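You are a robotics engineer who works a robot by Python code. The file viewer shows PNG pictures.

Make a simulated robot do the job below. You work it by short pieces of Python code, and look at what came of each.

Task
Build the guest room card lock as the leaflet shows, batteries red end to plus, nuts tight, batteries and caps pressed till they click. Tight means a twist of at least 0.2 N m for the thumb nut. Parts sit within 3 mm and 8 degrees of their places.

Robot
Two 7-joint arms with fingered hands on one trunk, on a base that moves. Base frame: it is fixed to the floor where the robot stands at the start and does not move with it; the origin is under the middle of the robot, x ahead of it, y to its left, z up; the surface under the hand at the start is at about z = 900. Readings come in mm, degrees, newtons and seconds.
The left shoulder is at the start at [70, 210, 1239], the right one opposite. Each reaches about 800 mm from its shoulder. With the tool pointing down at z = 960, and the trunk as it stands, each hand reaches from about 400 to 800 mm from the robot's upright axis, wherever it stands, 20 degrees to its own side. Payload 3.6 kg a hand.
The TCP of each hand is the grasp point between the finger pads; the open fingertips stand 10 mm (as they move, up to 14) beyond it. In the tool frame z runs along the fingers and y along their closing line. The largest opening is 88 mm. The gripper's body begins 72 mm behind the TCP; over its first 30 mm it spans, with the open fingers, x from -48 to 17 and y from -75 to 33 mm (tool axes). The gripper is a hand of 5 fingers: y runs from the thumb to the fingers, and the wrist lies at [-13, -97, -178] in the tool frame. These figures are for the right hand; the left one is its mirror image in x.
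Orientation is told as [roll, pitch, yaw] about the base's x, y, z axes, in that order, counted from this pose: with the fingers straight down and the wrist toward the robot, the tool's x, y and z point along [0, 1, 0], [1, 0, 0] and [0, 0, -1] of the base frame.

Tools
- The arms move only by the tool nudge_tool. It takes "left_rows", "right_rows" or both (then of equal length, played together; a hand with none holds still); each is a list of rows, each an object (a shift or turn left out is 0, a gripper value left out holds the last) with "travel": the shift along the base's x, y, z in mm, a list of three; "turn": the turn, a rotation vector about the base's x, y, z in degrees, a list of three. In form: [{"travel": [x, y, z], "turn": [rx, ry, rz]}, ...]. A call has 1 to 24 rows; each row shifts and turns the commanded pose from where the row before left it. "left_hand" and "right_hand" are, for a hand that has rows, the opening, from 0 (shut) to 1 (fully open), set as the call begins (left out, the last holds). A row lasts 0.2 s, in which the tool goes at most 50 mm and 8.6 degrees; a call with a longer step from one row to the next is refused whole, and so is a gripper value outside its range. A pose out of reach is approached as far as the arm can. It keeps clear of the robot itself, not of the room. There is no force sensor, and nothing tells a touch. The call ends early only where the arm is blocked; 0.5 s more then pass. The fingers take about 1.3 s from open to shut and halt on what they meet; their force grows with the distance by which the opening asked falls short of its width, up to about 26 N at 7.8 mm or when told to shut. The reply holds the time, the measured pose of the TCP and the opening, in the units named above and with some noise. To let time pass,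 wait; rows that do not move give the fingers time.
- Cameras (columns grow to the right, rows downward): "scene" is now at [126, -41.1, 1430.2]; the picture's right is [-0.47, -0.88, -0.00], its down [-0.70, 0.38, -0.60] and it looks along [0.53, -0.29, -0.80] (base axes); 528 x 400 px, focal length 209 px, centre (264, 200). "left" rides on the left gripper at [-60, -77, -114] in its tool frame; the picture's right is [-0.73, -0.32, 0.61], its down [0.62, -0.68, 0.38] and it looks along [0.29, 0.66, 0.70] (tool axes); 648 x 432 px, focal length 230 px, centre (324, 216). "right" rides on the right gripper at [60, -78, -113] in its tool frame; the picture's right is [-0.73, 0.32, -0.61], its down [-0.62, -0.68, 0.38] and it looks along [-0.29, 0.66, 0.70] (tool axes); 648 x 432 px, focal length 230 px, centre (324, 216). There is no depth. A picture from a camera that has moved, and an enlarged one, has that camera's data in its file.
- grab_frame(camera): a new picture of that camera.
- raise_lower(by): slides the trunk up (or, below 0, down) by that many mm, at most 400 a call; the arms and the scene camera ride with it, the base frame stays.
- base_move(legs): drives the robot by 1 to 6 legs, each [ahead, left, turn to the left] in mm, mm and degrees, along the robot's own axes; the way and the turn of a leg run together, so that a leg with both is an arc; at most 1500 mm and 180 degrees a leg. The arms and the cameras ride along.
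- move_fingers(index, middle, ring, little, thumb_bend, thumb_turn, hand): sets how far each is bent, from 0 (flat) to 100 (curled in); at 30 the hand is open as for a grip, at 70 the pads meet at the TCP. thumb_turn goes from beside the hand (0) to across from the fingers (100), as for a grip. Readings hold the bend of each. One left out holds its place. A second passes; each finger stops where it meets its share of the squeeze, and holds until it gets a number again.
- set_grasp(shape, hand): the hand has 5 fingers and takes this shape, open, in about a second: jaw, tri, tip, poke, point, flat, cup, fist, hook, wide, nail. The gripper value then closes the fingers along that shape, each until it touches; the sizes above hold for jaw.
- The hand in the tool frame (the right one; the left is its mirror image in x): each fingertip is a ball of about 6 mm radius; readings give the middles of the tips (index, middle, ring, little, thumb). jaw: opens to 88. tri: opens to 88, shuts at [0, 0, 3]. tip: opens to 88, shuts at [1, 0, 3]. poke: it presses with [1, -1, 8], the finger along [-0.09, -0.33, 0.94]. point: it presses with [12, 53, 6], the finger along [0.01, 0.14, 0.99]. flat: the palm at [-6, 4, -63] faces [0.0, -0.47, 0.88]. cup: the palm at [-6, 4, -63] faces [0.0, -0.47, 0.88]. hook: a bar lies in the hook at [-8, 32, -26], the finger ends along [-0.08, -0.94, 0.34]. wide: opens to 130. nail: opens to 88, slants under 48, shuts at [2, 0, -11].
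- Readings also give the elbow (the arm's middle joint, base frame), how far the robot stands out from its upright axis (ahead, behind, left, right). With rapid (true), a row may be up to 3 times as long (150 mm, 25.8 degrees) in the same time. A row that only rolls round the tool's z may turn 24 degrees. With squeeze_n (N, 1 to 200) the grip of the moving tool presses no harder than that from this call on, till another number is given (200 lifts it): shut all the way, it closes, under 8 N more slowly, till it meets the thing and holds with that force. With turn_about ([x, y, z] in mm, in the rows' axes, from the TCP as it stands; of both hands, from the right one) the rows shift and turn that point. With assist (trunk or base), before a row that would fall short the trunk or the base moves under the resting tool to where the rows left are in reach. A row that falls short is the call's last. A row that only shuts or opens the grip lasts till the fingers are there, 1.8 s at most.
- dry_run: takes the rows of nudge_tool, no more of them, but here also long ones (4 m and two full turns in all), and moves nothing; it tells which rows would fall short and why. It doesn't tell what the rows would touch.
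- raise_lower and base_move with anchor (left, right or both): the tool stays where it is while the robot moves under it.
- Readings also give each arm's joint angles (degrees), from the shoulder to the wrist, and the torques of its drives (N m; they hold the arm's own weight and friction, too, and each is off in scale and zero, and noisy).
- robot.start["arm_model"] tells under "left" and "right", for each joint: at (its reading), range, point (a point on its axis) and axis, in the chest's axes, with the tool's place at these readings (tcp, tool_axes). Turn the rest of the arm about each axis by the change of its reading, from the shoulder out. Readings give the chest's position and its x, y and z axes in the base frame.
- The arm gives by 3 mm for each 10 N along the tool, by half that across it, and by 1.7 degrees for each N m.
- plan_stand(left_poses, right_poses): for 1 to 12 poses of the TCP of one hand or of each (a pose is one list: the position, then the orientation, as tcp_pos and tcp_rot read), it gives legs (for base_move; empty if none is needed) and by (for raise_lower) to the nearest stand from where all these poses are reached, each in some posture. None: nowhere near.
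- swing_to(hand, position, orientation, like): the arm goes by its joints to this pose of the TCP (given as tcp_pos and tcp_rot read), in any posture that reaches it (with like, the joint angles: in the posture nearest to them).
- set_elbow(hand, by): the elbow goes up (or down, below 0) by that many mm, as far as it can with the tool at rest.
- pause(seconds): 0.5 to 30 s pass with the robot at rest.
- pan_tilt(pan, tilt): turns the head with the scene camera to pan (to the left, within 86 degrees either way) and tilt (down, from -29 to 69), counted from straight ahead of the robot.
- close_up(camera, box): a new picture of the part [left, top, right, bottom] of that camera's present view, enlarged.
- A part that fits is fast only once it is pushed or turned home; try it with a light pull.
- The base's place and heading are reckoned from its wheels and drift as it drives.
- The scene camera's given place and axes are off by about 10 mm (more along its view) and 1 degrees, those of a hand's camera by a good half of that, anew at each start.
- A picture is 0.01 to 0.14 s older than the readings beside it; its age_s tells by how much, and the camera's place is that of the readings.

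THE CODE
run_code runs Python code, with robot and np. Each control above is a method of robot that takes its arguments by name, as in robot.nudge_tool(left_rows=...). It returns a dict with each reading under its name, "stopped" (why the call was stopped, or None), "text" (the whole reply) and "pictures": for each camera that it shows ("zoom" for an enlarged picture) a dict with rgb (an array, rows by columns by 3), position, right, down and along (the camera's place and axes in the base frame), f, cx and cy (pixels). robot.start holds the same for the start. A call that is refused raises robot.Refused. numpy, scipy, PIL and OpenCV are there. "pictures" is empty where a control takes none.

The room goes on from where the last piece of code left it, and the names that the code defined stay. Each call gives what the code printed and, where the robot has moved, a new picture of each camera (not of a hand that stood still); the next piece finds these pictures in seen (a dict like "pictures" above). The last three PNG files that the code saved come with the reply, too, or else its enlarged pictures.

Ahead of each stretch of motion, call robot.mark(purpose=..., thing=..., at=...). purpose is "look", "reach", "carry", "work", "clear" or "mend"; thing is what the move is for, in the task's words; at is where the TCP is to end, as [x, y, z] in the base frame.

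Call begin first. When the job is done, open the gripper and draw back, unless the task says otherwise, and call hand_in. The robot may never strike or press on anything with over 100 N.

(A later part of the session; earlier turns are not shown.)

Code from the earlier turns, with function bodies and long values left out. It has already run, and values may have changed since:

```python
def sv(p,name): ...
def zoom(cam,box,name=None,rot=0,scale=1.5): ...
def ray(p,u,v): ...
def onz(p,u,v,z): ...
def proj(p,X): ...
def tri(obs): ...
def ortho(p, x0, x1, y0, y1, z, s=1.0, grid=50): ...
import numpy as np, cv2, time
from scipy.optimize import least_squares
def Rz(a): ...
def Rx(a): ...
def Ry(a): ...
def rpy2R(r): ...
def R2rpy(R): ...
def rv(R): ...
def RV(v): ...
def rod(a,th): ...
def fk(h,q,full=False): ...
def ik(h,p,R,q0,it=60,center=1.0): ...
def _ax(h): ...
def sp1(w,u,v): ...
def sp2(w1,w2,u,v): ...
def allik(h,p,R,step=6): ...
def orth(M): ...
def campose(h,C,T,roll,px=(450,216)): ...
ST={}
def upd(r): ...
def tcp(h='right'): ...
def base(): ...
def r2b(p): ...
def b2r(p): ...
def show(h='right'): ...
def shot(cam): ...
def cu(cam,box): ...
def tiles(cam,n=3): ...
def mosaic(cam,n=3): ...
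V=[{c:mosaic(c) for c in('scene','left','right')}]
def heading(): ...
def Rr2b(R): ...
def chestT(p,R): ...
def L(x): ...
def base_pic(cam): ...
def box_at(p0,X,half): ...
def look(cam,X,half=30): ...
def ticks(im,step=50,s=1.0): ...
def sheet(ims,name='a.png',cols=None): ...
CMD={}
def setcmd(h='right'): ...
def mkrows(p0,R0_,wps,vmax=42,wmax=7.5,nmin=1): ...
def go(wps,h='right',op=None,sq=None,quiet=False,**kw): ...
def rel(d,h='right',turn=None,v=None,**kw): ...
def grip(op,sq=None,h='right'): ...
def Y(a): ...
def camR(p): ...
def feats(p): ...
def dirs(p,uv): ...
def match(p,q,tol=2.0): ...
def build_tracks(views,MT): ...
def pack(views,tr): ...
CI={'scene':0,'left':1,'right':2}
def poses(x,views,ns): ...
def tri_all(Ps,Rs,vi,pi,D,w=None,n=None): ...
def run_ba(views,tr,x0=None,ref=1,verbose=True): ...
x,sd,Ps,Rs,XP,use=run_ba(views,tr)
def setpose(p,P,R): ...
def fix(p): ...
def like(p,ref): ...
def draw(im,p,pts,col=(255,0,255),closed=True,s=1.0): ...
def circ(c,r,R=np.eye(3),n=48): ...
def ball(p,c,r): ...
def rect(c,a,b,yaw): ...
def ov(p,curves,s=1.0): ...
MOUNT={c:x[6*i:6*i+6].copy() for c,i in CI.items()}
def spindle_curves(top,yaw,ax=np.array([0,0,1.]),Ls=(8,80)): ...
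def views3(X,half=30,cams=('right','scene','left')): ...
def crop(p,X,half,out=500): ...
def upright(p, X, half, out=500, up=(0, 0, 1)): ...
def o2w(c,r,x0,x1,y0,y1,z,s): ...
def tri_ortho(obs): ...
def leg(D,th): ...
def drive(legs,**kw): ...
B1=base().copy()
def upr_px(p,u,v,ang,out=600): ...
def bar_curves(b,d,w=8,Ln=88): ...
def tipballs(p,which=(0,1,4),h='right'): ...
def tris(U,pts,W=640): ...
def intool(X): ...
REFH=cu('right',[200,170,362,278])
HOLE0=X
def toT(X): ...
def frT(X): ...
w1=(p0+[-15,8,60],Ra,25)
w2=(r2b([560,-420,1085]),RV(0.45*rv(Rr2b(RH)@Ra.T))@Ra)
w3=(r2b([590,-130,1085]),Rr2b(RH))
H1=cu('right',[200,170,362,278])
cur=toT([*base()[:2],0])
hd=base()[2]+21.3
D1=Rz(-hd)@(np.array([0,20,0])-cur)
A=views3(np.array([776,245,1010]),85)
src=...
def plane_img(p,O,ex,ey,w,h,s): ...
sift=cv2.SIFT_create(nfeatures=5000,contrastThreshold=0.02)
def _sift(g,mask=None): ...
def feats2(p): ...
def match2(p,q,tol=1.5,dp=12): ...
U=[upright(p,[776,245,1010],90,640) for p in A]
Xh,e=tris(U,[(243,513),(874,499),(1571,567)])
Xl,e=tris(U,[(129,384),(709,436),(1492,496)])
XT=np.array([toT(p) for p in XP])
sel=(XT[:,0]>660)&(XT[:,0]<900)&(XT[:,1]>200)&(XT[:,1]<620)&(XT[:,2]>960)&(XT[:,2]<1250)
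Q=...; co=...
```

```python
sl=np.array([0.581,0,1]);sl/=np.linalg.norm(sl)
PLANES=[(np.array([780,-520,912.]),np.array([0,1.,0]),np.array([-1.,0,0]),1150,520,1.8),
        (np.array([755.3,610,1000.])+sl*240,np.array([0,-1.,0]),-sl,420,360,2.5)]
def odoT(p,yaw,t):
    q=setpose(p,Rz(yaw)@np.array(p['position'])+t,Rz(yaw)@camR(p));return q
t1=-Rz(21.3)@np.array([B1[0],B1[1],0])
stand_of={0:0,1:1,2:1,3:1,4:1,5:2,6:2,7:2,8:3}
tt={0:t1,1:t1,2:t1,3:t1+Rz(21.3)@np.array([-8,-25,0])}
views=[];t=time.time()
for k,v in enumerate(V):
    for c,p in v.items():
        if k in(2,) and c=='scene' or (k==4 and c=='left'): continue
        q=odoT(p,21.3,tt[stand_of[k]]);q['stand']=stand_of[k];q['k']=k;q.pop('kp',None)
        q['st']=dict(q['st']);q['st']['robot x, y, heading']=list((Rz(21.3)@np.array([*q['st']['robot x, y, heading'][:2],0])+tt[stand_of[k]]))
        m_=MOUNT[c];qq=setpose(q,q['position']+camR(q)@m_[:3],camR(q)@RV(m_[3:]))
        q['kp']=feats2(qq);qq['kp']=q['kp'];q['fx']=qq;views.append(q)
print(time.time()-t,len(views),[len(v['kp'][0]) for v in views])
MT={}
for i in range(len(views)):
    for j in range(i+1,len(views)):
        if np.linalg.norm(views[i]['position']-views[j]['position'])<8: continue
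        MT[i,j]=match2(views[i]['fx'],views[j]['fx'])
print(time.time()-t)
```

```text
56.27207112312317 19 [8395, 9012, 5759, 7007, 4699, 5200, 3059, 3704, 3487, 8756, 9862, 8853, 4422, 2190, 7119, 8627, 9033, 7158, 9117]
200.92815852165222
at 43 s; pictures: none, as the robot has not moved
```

```python
def build_tracks(views,MT):
    par={}
    def find(x):
        while par.setdefault(x,x)!=x:
            par[x]=par[par[x]];x=par[x]
        return x
    for (i,j),(a,b) in MT.items():
        for x,y in zip(a,b): par[find((i,x))]=find((j,y))
    G={}
    for x in list(par): G.setdefault(find(x),[]).append(x)
    tr=[];ds=[]
    for g in G.values():
        d={}
        for i,x in g: d.setdefault(i,[]).append(views[i]['kp'][0][x])
        if any(np.ptp(np.array(v),axis=0).max()>3 for v in d.values()): continue
        P=np.array([views[i]['position'] for i in d])
        if np.ptp(P,axis=0).max()<100: continue
        t_={i:np.mean(v,0) for i,v in d.items()};tr.append(t_);DESC[id(t_)]=np.array([views[i]['kp'][1][x] for i,x in g])
    return tr
DESC={}
t=time.time();tr=build_tracks(views,MT);print(len(tr))
x,sd,Ps,Rs,XP,use=run_ba(views,tr,x0=x);print(time.time()-t)
print(x[:18].reshape(3,6));print(sd[:18].reshape(3,6));print(x[18:30].reshape(-1,3))
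cnt=np.bincount([i for t_ in use for i in t_],minlength=len(views))
for v,n,c in zip(views,x[30:].reshape(-1,6),cnt): print(v['k'],v['cam'],n,c)
```

```text
7678
30 6931 med px 0.24431897451118526
8 6530 med px 0.1859800981501432
3 6112 med px 0.1643441627612072
1.5 5776 med px 0.14910082354848686
1.2 5627 med px 0.14341464940248938
34.62820816040039
[[-3.51 -8.52 -2.19 -0.7   0.08  0.23]
 [ 2.17 -2.67  3.09  0.03  0.01 -0.16]
 [ 5.99 -4.36 -2.48 -0.32  0.02  0.02]]
[[0.56 0.55 0.96 0.05 0.05 0.05]
 [0.59 0.54 0.59 0.05 0.05 0.04]
 [0.54 0.38 0.47 0.04 0.04 0.04]]
[[-0.07  0.92 -0.04]
 [-0.   -0.    0.  ]
 [ 0.18  6.48 -0.33]
 [ 3.83  7.7  -0.35]]
0 scene [0.58 1.05 0.18 0.01 0.   0.01] 1423
0 left [-0.07 -0.97 -0.45 -0.01 -0.13  0.06] 1215
0 right [-0.5  -0.07  0.15 -0.04 -0.1  -0.01] 1084
1 scene [ 0.08  0.42 -0.1   0.01  0.    0.  ] 1037
1 left [0.04 0.92 0.26 0.05 0.04 0.05] 407
1 right [-0.8  -0.27  0.61 -0.02 -0.05 -0.1 ] 808
2 left [-0.67 -0.25  0.37  0.13 -0.03 -0.03] 139
3 right [ 0.44 -0.2   0.25 -0.05  0.05  0.04] 691
4 right [ 0.46 -1.1  -0.62  0.03  0.02  0.08] 559
4 scene [ 0.45  0.44 -0.13  0.01  0.01 -0.  ] 1581
5 scene [ 0.85 -2.24 -0.09 -0.01 -0.02 -0.03] 1634
5 left [ 0.43  0.14  0.67 -0.01  0.06 -0.05] 701
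5 right [-0.56  1.12 -0.5  -0.03  0.07 -0.06] 756
6 right [-0.2   0.26  0.14  0.03 -0.03 -0.05] 239
7 right [-0.3   0.24 -0.73 -0.02 -0.06  0.01] 1132
7 left [-0.23  0.5   0.32  0.   -0.04  0.01] 691
8 scene [ 0.05  0.25  0.17 -0.   -0.    0.02] 1736
8 right [-0.09  0.05  0.49 -0.04  0.03 -0.  ] 910
8 left [ 0.05 -0.29 -0.95 -0.03 -0.04  0.  ] 977
at 43 s; pictures: none, as the robot has not moved
```

```python
MOUNT={c:x[6*i:6*i+6].copy() for c,i in CI.items()}
VF=[setpose(v,P,R) for v,P,R in zip(views,Ps,Rs)]
def make_map():
    global MAP
    COV=[];DE=[];IX=[]
    for k,(t_,X) in enumerate(zip(use,XP)):
        H=np.eye(3)*1e-8
        for i in t_:
            d=X-Ps[i];r=np.linalg.norm(d);d=d/r;H+=(np.eye(3)-np.outer(d,d))/(r*0.3/690)**2
        COV.append(np.linalg.inv(H));de=DESC[id(t_)];DE.append(de);IX+= [k]*len(de)
    MAP=dict(X=XP.copy(),C=np.array(COV),D=np.concatenate(DE),I=np.array(IX))
make_map()
# hand-eye
HE={}
for h in('left','right'):
    ps=[];rs=[]
    for v in V:
        if h in v:
            p=v[h];s=p['st'];R=rpy2R(s[h+'_tcp_rot']);ps.append(R.T@(p['position']-np.array(s[h+'_tcp_pos'])));rs.append(R.T@camR(p))
    pn=np.mean(ps,0);Rn=orth(np.mean(rs,0));m_=MOUNT[h];HE[h]=(pn+Rn@m_[:3],Rn@RV(m_[3:]));print(h,pn,np.std(ps,0),HE[h][0])
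src=r'''
POSE={}
def fix(p):
    P,R=p.get('raw',(np.array(p['position']),camR(p)));m=MOUNT[p['cam']];key=tuple(np.round(P,1))+tuple(np.round(R[:,2],4))
    if POSE.get(p['cam'],(None,))[0]==key: return setpose(p,*POSE[p['cam']][1:])
    return setpose(p,Rz(ODO[0])@(P+R@m[:3])+ODO[1],Rz(ODO[0])@R@RV(m[3:]))
def pnp(p,uv,de,gate=35,verbose=True):
    P0,Ra=np.array(p['position']),camR(p)
    c=(MAP['X']-P0)@Ra;rg=np.linalg.norm(c,axis=1);u=c/rg[:,None];vis=(u[:,2]>0.4)
    k=np.where(vis[MAP['I']])[0];D=dirs(p,uv)
    S=de@MAP['D'][k].T;I=MAP['I'][k]
    S[(D@u[I].T)<np.cos(np.radians(2.5)+gate/rg[I])[None]]=0
    j=S.argmax(1);b=S[np.arange(len(j)),j];ok=b>0.9;i=np.where(ok)[0];pid=I[j[i]]
    S=S[i];S[(u[pid]@u[I].T)>np.cos(3/690)]=0;dd=lambda s:np.sqrt(2-2*np.minimum(s,1))
    ok=dd(b[i])<0.8*dd(S.max(1));i,pid=i[ok],pid[ok]
    _,un=np.unique(pid,return_index=True);i,pid=i[un],pid[un]
    X=MAP['X'][pid];C=MAP['C'][pid];D=D[i];P,R=P0.copy(),Ra.copy()
    e1=np.cross(D,[0,1,0]);e1/=np.linalg.norm(e1,axis=1)[:,None];E=np.stack([e1,np.cross(D,e1)],1)
    for sc in(100,50,30,15,8,4,3,2,2,2,2):
        c=(X-P)@R;rg=np.linalg.norm(c,axis=1);u=c/rg[:,None];r=np.einsum('nij,nj->ni',E,u)
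        Jx=E@R.T/rg[:,None,None];Sg=Jx@C@Jx.transpose(0,2,1)+np.eye(2)*(0.3/min(p['f'],900))**2
        Wt=np.linalg.inv(np.linalg.cholesky(Sg));Jr=np.cross(E,u[:,None,:])
        J=Wt@np.concatenate([-Jx,Jr],2);r=np.einsum('nij,nj->ni',Wt,r);m=np.linalg.norm(r,axis=1)
        w=1/(1+(m/sc)**2)**2;H=np.einsum('n,nij,nik->jk',w,J,J)+np.diag([1/30**2]*3+[1/0.03**2]*3)
        dx=-np.linalg.solve(H,np.einsum('n,nij,ni->j',w,J,r));P=P+dx[:3];R=R@RV(np.degrees(dx[3:]))
    sd=np.sqrt(np.diag(np.linalg.inv(H)));inl=m<3
    if verbose: print(' loc',p['cam'],'n',inl.sum(),'/',len(m),'near',(inl&(rg<600)).sum(),'d',P-P0,rv(R@Ra.T),'sd',sd[:3].max().round(2))
    return P,R,sd,inl.sum()
def loc(cam,n=3,odo=False,gate=35,verbose=True):
    POSE.pop(cam,None)
    raw=mosaic(cam,n);p=fix(raw);uv,de,sz=feats2(p);P,R,sd,ni=pnp(p,uv,de,gate,verbose)
    if ni<25 or sd[:3].max()>1.0: print('LOC WEAK');return p
    P0,Ra=p['raw'];key=tuple(np.round(P0,1))+tuple(np.round(Ra[:,2],4))
    if odo:
        dy=rv(R@camR(p).T)[2];t=P-Rz(dy)@p['position'];t[2]=0
        ODO[1]=Rz(dy)@ODO[1]+t;ODO[0]+=dy
    POSE[cam]=(key,P,R);q=setpose(p,P,R);q['kp']=(uv,de,sz);LAST[cam]=q
    if cam=='right':
        Rt=R@HE['right'][1].T;pt=P-Rt@HE['right'][0];settrue(pt,Rt)
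    return q
LAST={}
TR={}
def settrue(pt,Rt): TR['p'],TR['R'],TR['cp'],TR['cR']=pt,Rt,CMD['right'][0].copy(),CMD['right'][1].copy()
def true():
    p,R=CMD['right'];Q=Rz(ODO[0])
    return TR['p']+Q@(p-TR['cp']),Q@R@TR['cR'].T@Q.T@TR['R']
def meas(h='right'):
    p,R=tcp(h);return Rz(ODO[0])@p+ODO[1],Rz(ODO[0])@R
def goT(wps,**kw):
    pt,Rt=true();p,R=CMD['right'];Q=Rz(ODO[0]);out=[];Rl=Rt
    for w in wps:
        Rl=Rl if w[1] is None else w[1]
        out.append((p+Q.T@(np.array(w[0],float)-pt),Q.T@Rl@Rt.T@Q@R)+tuple(w[2:]))
    r=go(out,quiet=True,**kw)
    if r.get('stopped'): settrue(*meas())
    pt,Rt=true();pm,Rm=meas();print('t=%.1f'%ST['clock'],'aim',pt,'meas-aim',pm-pt,rv(Rm@Rt.T),'w',ST['right_gripper_width'],'q',np.round(ST['right_joint angles']).astype(int))
    return r
def relT(d,turn=None,v=None,about=None,**kw):
    pt,Rt=true();Q=np.eye(3) if turn is None else RV(turn);a=pt if about is None else np.array(about)
    return goT([(a+Q@(pt-a)+np.array(d,float),Q@Rt,v)],**kw)
def mark(purpose,thing,X): robot.mark(purpose=purpose,thing=thing,at=L(Rz(-ODO[0])@(np.array(X,float)-ODO[1])))
def intool(X):
    pt,Rt=true();return (np.array(X)-pt)@Rt
def tipballs(p,which=(0,1,4)):
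    pt,Rt=true();T=np.array(ST['right_fingertips'])@Rt.T+pt
    return [(ball(p,T[k],5.75),(0,255,0)) for k in which]
def ups(X,half,cams=('right','scene','left'),out=640,ex=1.2): return [upright(fix(look(c,X,half*ex)),X,half,out) for c in cams]
'''
exec(src); open('lib0.py','a').write(src)
ODO=[21.3,tt[3].copy()]
t=time.time()
loc('scene',odo=True);loc('left');loc('right');print(time.time()-t,ODO)
print([(VF[i]['position']-LAST[c]['position']) for i,c in((16,'scene'),(17,'right'),(18,'left'))])
print(true()[0],meas()[0],rv(true()[1]@meas()[1].T))
h0=toT(HOLE0+[5,-2,0]);U=ups(h0,14);sheet(U)
```

```text
left [ -58.51  -77.28 -114.64] [0.87 0.7  0.66] [ -60.86  -74.13 -112.2 ]
right [  59.32  -77.29 -113.78] [1.62 0.26 0.85] [  58.41  -74.01 -120.81]
 loc scene n 1643 / 1831 near 3 d [3.82 7.07 0.18] [-0.   -0.   -0.32] sd 0.06
 loc left n 853 / 1113 near 710 d [ 0.14 -0.7  -0.98] [-0.04 -0.04 -0.02] sd 0.06
 loc right n 852 / 1049 near 808 d [-0.18 -0.33  0.51] [-0.04  0.04 -0.02] sd 0.05
61.6454496383667 [np.float64(20.976345764668256), array([-24.59, -69.42,   0.  ])]
[array([ 0.04, -0.01, -0.01]), array([ 0.01, -0.01, -0.03]), array([-0.02,  0.02,  0.02])]
[ 584.75  439.36 1082.67] [ 584.84  440.   1083.4 ] [-0.02 -0.15 -0.06]
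at 43 s; pictures: a.png
```

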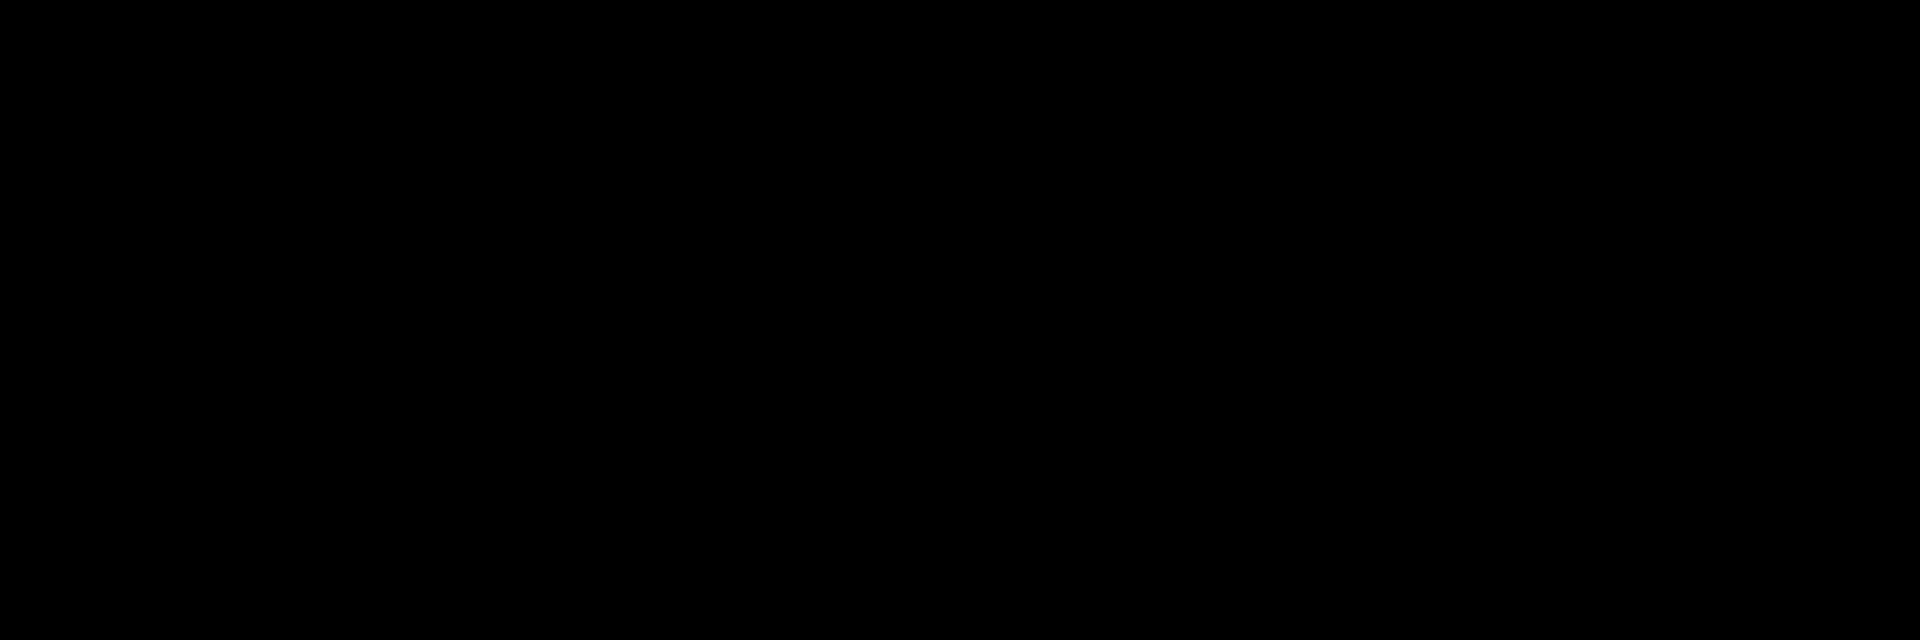

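```python
src=r'''
def look(cam,X,half=30):
    p0=fix(shot(cam));return cu(cam,box_at(p0,X,half))
'''
exec(src); open('lib0.py','a').write(src)
U=ups(h0,14);print(h0)
pt,Rt=true();e0=pt+Rt@[72,-3,10];U2=ups(e0,14,('right','left'))+[ups(pt+Rt@[-18,-3,6],14,('left',))[0]]
sheet(U+U2,cols=3)
```

```text
[607.63 458.63 947.74]
at 43 s; pictures: a.png
```

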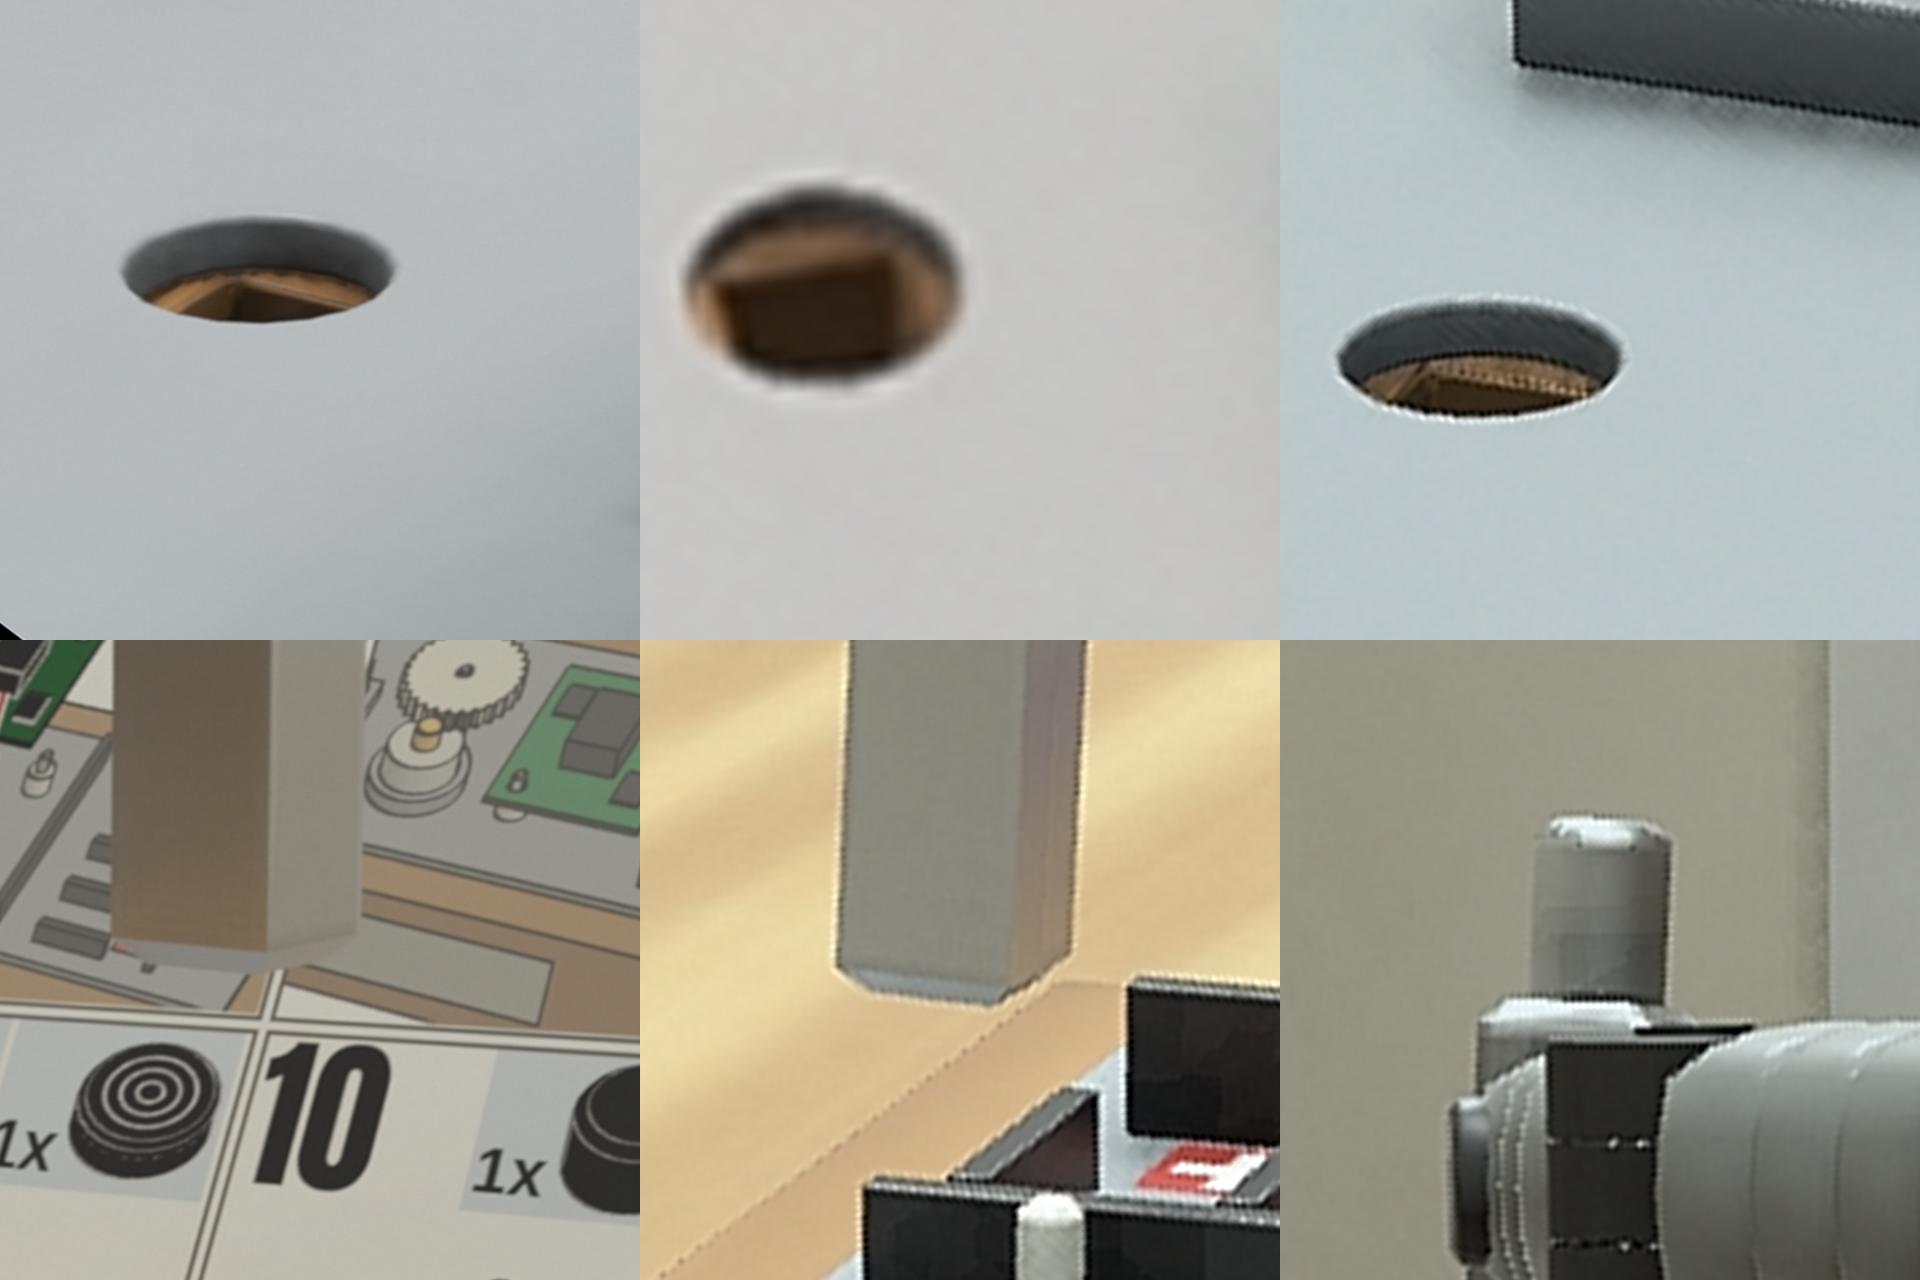

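```python
src=r'''
def fitpose(obs,p0,Ra=np.eye(3),sig=(20,20,20,20,20,20),verbose=True):
    # obs: (pic,(u,v),model point) or (pic,(u,v),model point a, model point b) for a line
    def res(x,full=False):
        p=p0+x[:3];R=RV(x[3:])@Ra;r=[]
        for o in obs:
            pic=o[0];uv=np.array(o[1],float);a=p+R@np.array(o[2],float);s=np.linalg.norm(a-pic['position'])/pic['f']
            if len(o)==3: r+=list((proj(pic,a)-uv)*s)
            else:
                A_=proj(pic,a);B_=proj(pic,p+R@np.array(o[3],float));d=(B_-A_)/np.linalg.norm(B_-A_);r.append((d[0]*(uv-A_)[1]-d[1]*(uv-A_)[0])*s)
        return np.array(r) if full else np.r_[np.array(r)/0.12,x/np.array(sig)]
    s=least_squares(res,np.zeros(6));x=s.x;sd=np.sqrt(np.diag(np.linalg.inv(s.jac.T@s.jac)))
    if verbose: print('fit',p0+x[:3],'rot',rv(RV(x[3:])@Ra),'sd',sd,'res',res(x,True))
    return p0+x[:3],RV(x[3:])@Ra
HELD={}
def hold(p,R):
    pt,Rt=true();HELD['p']=Rt.T@(p-pt);HELD['R']=Rt.T@R
def held():
    pt,Rt=true();return pt+Rt@HELD['p'],Rt@HELD['R']
def tcp_for(p,R):
    Rt=R@HELD['R'].T;return np.array(p,float)-Rt@HELD['p'],Rt
def spindle_model(p,R):
    rs=[rect([0,0,z],8,8,0)@R.T+p for z in(1,86.5)]
    return rs+[np.array([rs[0][k],rs[1][k]]) for k in range(4)]+[circ([0,0,95.5],2,np.eye(3))@R.T+p]
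'''
exec(src); open('lib0.py','a').write(src)
HOLE,e=tris(U,[(259,270),(824,285),(1480,358)]);print(HOLE,e)
r_,l_,t_=U2
obs=[(r_,(112,298),(-4,4,1)),(r_,(268,310),(-4,-4,1)),(r_,(358,289),(4,-4,1)),
 (l_,(198,326),(4,4,1)),(l_,(368,346),(-4,4,1)),(l_,(432,313),(-4,-4,1)),
 (r_,(112,0),(-4,4,1),(-4,4,80)),(r_,(270,0),(-4,-4,1),(-4,-4,80)),(r_,(366,0),(4,-4,1),(4,-4,80)),
 (l_,(209,0),(4,4,1),(4,4,80)),(l_,(387,0),(-4,4,1),(-4,4,80)),(l_,(446,0),(-4,-4,1),(-4,-4,80)),
 (t_,(323,200),(0,0,0),(0,0,95))]
W1=ups(pt+Rt@[20,-3,7],45,('right','scene'))
ps,Rs_=fitpose(obs,e0)
sheet([ov(p,spindle_model(ps,Rs_)) for p in W1+[t_]])
```

```text
[610.97 464.08 947.64] [0.06, 0.07, 0.03]
fit [ 593.77  440.43 1010.7 ] rot [ 1.96 -2.   -0.74] sd [0.05 0.08 0.05 0.36 0.14 0.64] res [-0.08 -0.04 -0.02  0.06  0.11  0.12 -0.12 -0.05  0.1   0.02 -0.02 -0.11  0.02 -0.03  0.06  0.01  0.01 -0.03 -0.  ]
at 43 s; pictures: a.png
```

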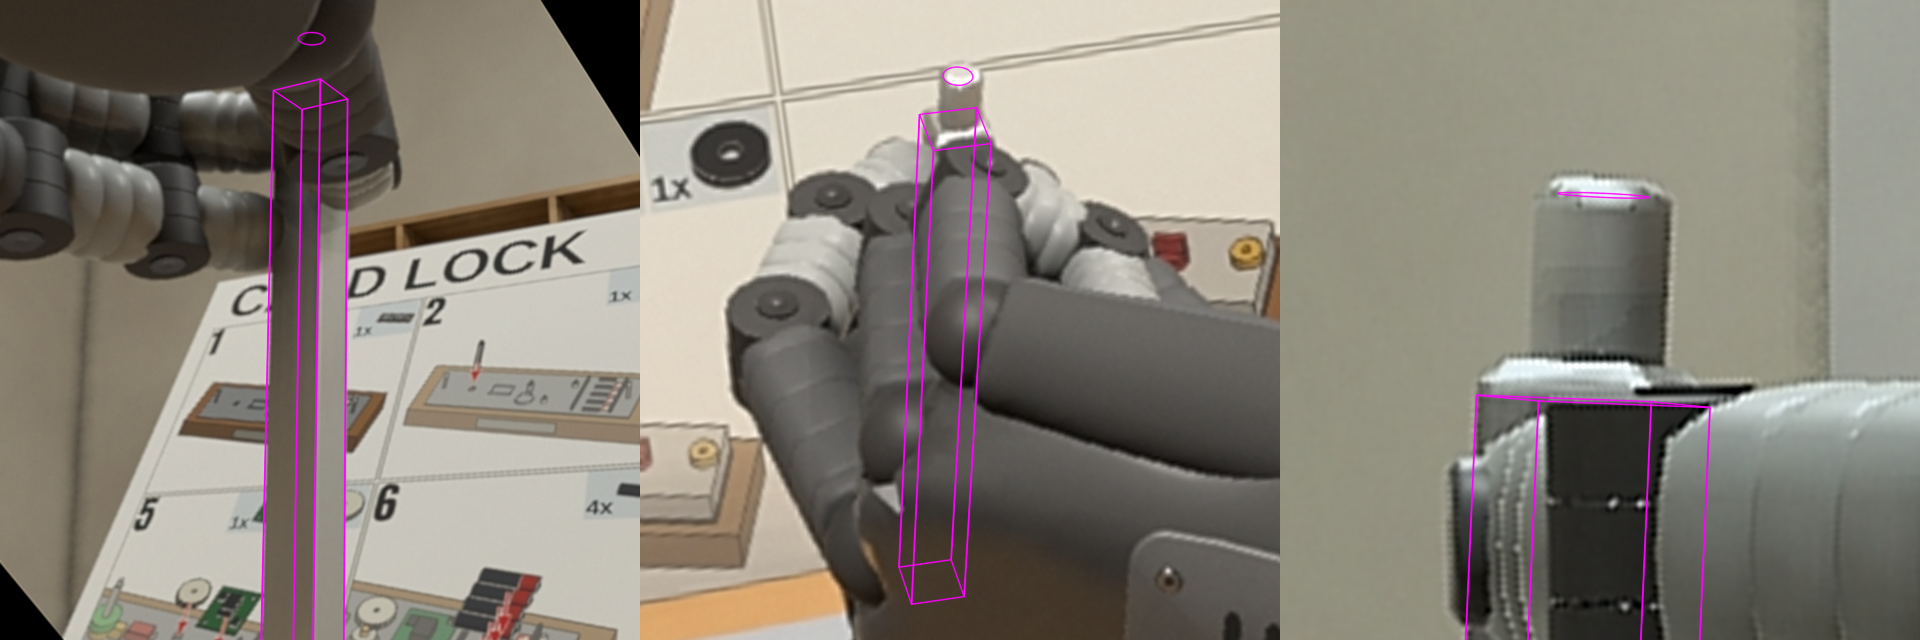

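```python
hold(ps,Rs_);print(HELD)
ZP=947.64
def orthoV(p,x0,x1,y0,y1,z,s,g=10): return ortho(p,x0,x1,y0,y1,z,s,g)
sheet([ortho(p,555,665,210,540,ZP,5.5,10) for p in (VF[10],LAST['left'])],cols=1)
```

```text
{'p': array([71.96,  0.7 ,  9.1 ]), 'R': array([[-0.04, -0.03, -1.  ],
       [-0.03,  1.  , -0.03],
       [ 1.  ,  0.03, -0.04]])}
at 43 s; pictures: a.png
```

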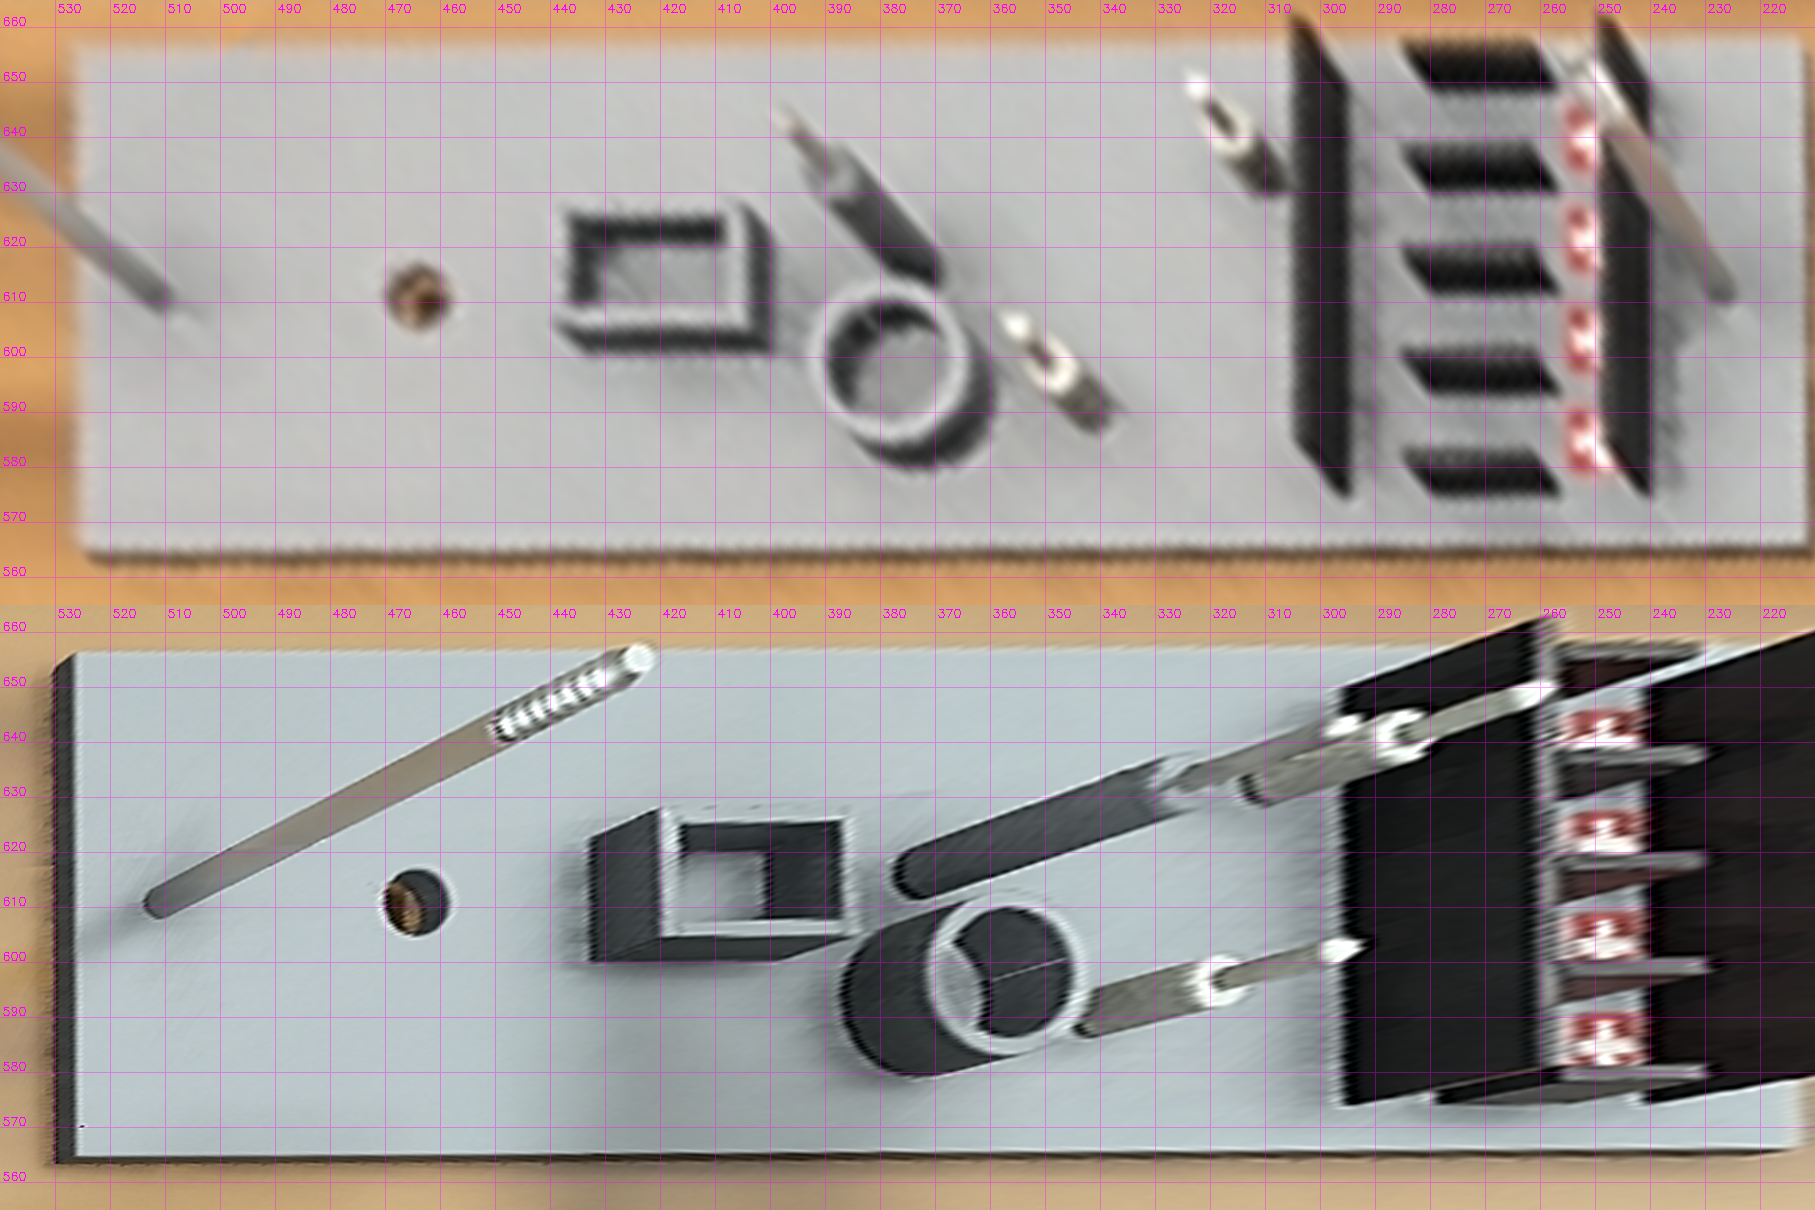

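```python
LY=0.2
pg,Rg=tcp_for(HOLE+[0,0,4],Rz(LY))
mark('carry','spindle',pg-[0,0,15])
r=goT([(pg+[0,0,25],Rg,20),(pg,Rg,12)])
def upd_true(n=3):
    p0,Ra=true();loc('right',n);p1,R1=true();print(' true-aim',p1-p0,rv(R1@Ra.T))
upd_true();loc('left')
print('held',held()[0]-HOLE,rv(held()[1]))
U=ups(HOLE+[0,0,8],16,('right','left'))
sheet([ov(p,spindle_model(*held())+[(rect(HOLE-[0,0,2.5],8,8,LY),(0,255,0)),(circ(HOLE,6),(0,255,0))]) for p in U])
```

```text
t=44.4 aim [ 604.48  465.36 1023.87] meas-aim [-1.52  1.41  0.13] [ 0.03 -0.    0.1 ] w 2.0 q [  81   47 -115  106  -57  -36   48]
 loc right n 589 / 758 near 575 d [-0.04 -1.34  1.42] [-0.06 -0.02 -0.06] sd 0.07
 true-aim [-1.39  0.96  1.22] [ 0.1  -0.04  0.12]
 loc left n 769 / 1032 near 653 d [ 0.34 -0.51  0.03] [-0.05 -0.04 -0.08] sd 0.07
held [-1.34  1.09  5.22] [ 0.1  -0.04  0.32]
at 44 s; pictures: scene, right, a.png
```

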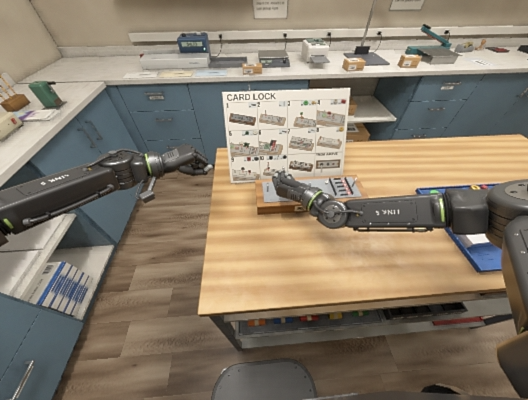

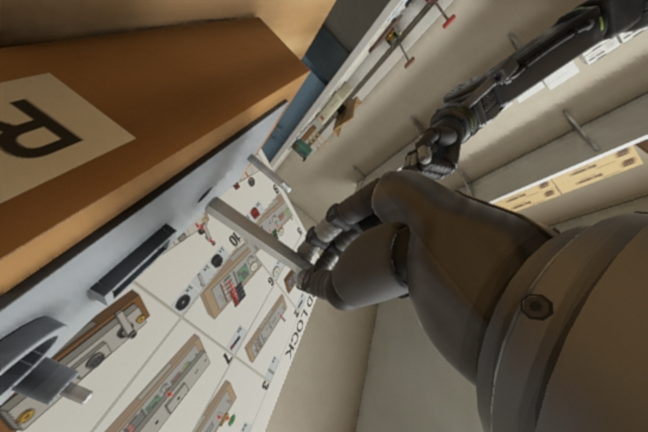

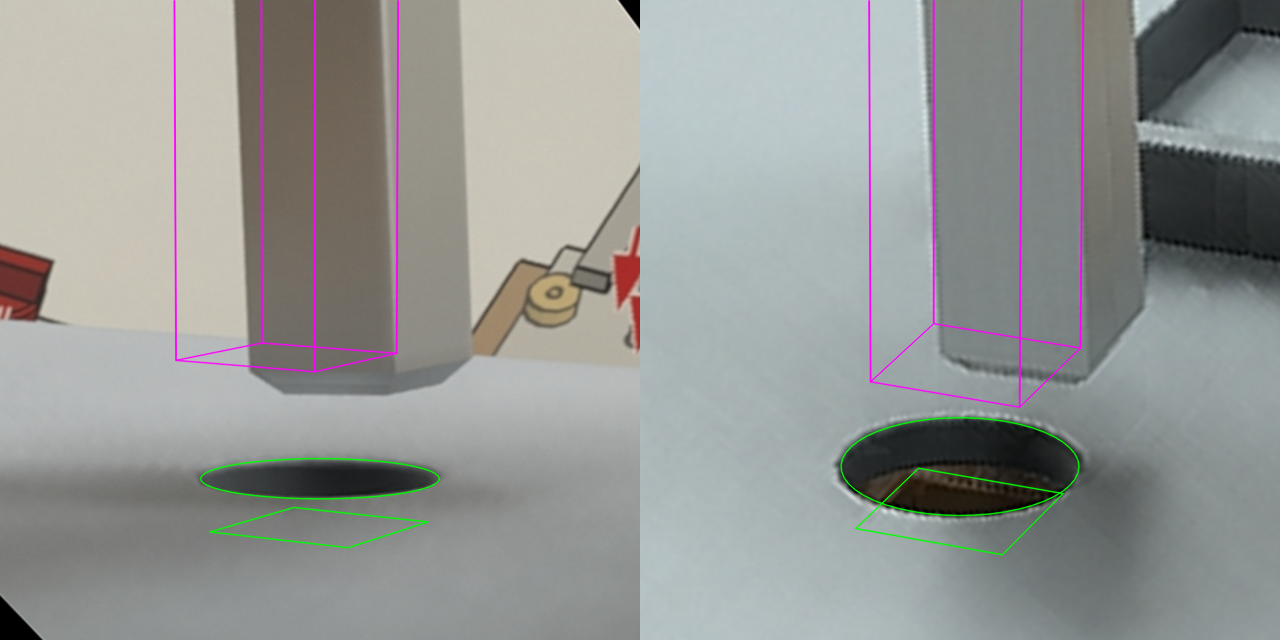

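```python
r_,l_=U
t_=ups(held()[0]+[0,0,90],14,('left','scene'),out=480)
obs=[(r_,(250,372),(-4,4,1)),(r_,(392,373),(-4,-4,1)),(r_,(472,358),(4,-4,1)),
 (l_,(301,354),(4,4,1)),(l_,(446,370),(-4,4,1)),(l_,(504,308),(-4,-4,1)),
 (r_,(233,0),(-4,4,1),(-4,4,80)),(r_,(386,0),(-4,-4,1),(-4,-4,80)),(r_,(459,0),(4,-4,1),(4,-4,80)),
 (l_,(285,0),(4,4,1),(4,4,80)),(l_,(494,0),(-4,-4,1),(-4,-4,80))]
ps,Rs_=fitpose(obs,held()[0])
print(ST['right_fingertips'])
sheet([ov(p,spindle_model(ps,Rs_)) for p in t_+ups(ps+[0,0,60],35,('right',),out=480)])
```

```text
fit [608.17 460.03 953.  ] rot [-2.88  1.13  1.86] sd [0.07 0.08 0.05 0.32 0.3  0.69] res [-0.1  -0.06  0.13  0.02 -0.04 -0.01 -0.09 -0.06  0.13  0.15 -0.02 -0.04 -0.09  0.14 -0.08  0.04 -0.03]
[[8.2, 5.5, 2.4], [-8.6, 4.4, 3.8], [-21.0, -4.2, -54.9], [-31.0, -4.8, -59.1], [-0.1, -9.9, 3.5]]
at 44 s; pictures: a.png
```

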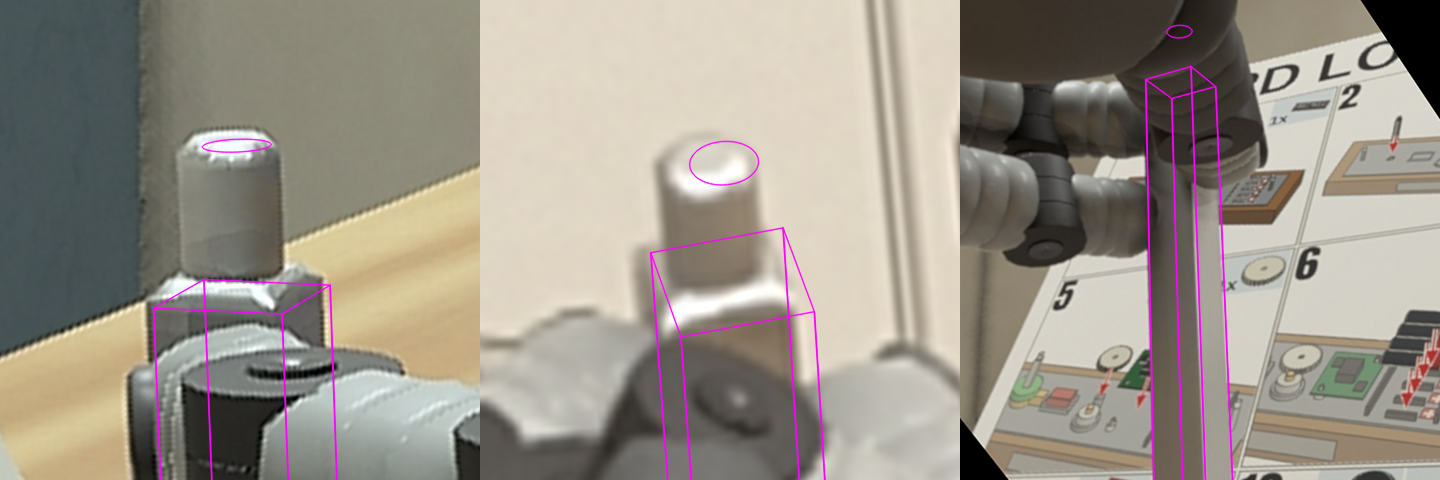

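```python
obs+=[(t_[0],(230,145),(0,0,0),(0,0,95)),(t_[1],(707-480,163),(0,0,0),(0,0,95))]
ps,Rs_=fitpose(obs,ps,verbose=True);hold(ps,Rs_)
pg,Rg=tcp_for(HOLE+[0,0,1.5],Rz(LY))
r=goT([(pg,Rg,2.5)])
upd_true();loc('left',verbose=False)
print('held',held()[0]-HOLE,rv(held()[1]))
U=ups(HOLE+[0,0,8],16,('right','left'))
sheet([ov(p,spindle_model(*held())+[(circ(HOLE,6),(0,255,0))]) for p in U])
```

```text
fit [608.18 459.94 952.98] rot [-3.5   1.15  1.74] sd [0.06 0.06 0.05 0.09 0.09 0.67] res [-0.03  0.    0.2  -0.    0.04 -0.03 -0.06 -0.04  0.15  0.17  0.01 -0.1   0.    0.24  0.01  0.11  0.01  0.02 -0.06]
t=45.3 aim [ 604.55  466.19 1021.39] meas-aim [-1.13  0.75 -2.49] [-0.15  0.06  0.02] w 2.2 q [  78   46 -114  104  -60  -39   51]
 loc right n 567 / 735 near 555 d [ 0.11 -1.29  0.63] [-0.16 -0.06  0.02] sd 0.07
 true-aim [ 0.2  -0.05 -1.6 ] [-0.43  0.1   0.05]
held [ 0.08 -0.58 -0.09] [-0.43  0.1   0.25]
at 45 s; pictures: scene, right, a.png
```

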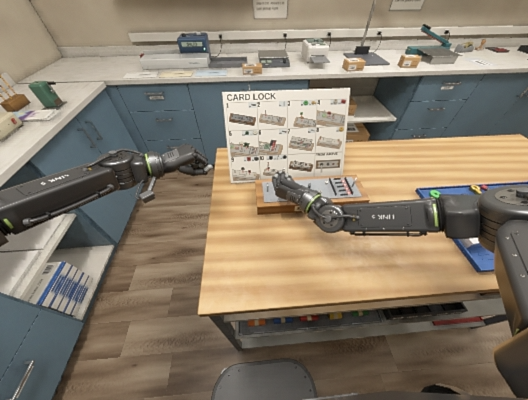

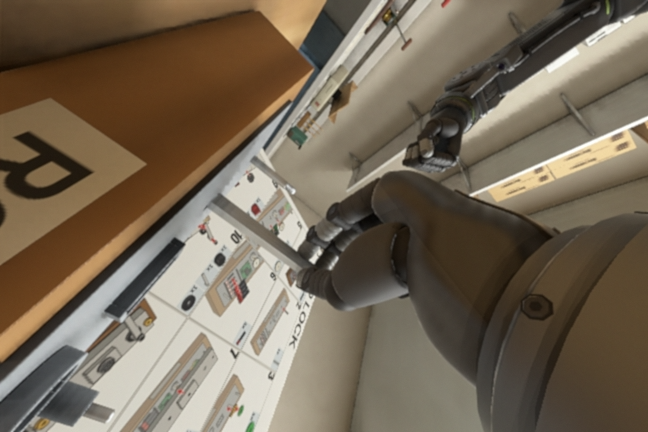

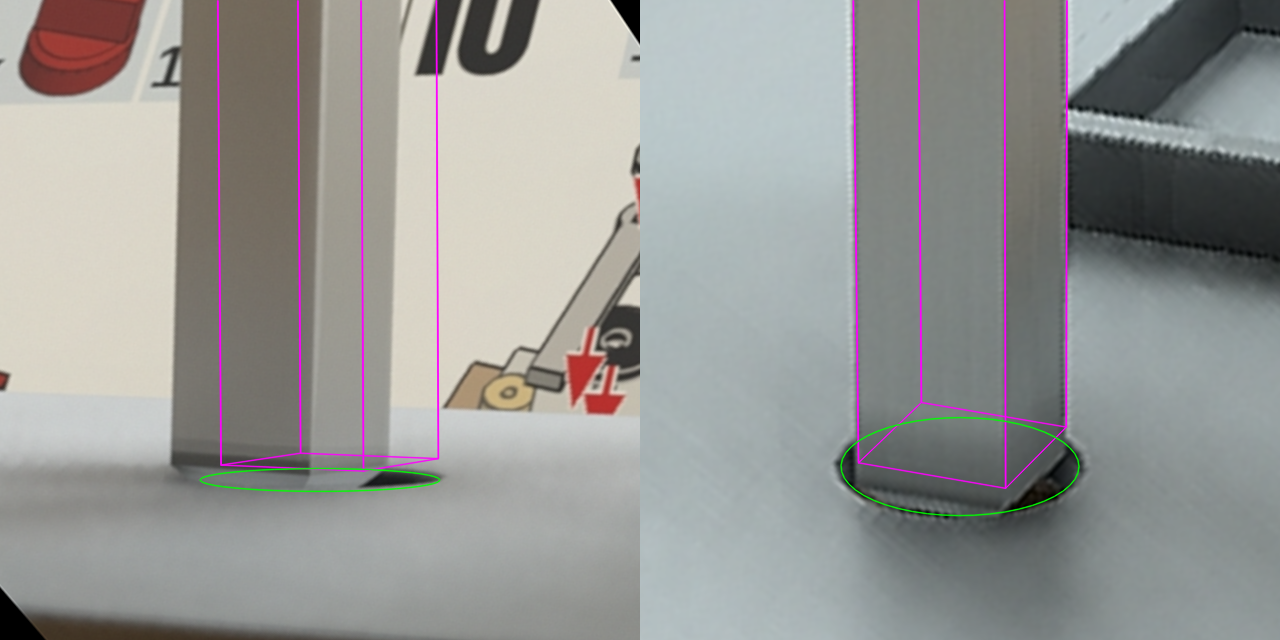

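```python
r_,l_=U
obs=[(r_,(171,464),(-4,4,1)),(r_,(310,473),(-4,-4,1)),(r_,(388,464),(4,-4,1)),
 (l_,(216,484),(4,4,1)),(l_,(362,508),(-4,4,1)),
 (r_,(182,0),(-4,4,1),(-4,4,80)),(r_,(322,0),(-4,-4,1),(-4,-4,80)),(r_,(401,0),(4,-4,1),(4,-4,80)),
 (l_,(212,0),(4,4,1),(4,4,80)),(l_,(428,0),(-4,-4,1),(-4,-4,80))]
ps,Rs_=fitpose(obs,held()[0]);hold(ps,Rs_);d=HOLE-ps;print(d)
pt,Rt=true()
r=goT([(pt+[d[0],d[1],0.3],None,1.3),(pt+[d[0],d[1],-5],None,1.8)])
upd_true();loc('left',verbose=False)
print('held',held()[0]-HOLE,rv(held()[1]))
U=ups(HOLE+[0,0,8],16,('right','left'))+ups(held()[0]+[0,0,80],22,('left',))
sheet([ov(p,spindle_model(*held())+[(circ(HOLE,6),(0,255,0))]) for p in U])
```

```text
fit [610.13 465.9  947.44] rot [ 1.33  0.67 -0.44] sd [0.09 0.09 0.06 0.26 0.27 0.81] res [-0.03 -0.04 -0.    0.06  0.04 -0.03 -0.02 -0.02  0.04  0.04  0.03 -0.01 -0.02  0.    0.02]
[ 0.84 -1.81  0.2 ]
t=46.7 aim [ 605.6   464.33 1014.79] meas-aim [ 1.49  1.98 -0.59] [ 0.28 -0.03 -0.03] w 2.3 q [  77   46 -113  103  -61  -39   52]
 loc right n 541 / 706 near 529 d [-0.67 -1.01  0.79] [ 0.01  0.04 -0.  ] sd 0.07
 true-aim [1.35 0.23 0.56] [ 0.19 -0.08 -0.11]
held [ 1.45  0.46 -4.63] [ 1.52  0.59 -0.55]
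at 47 s; pictures: scene, right, a.png
```

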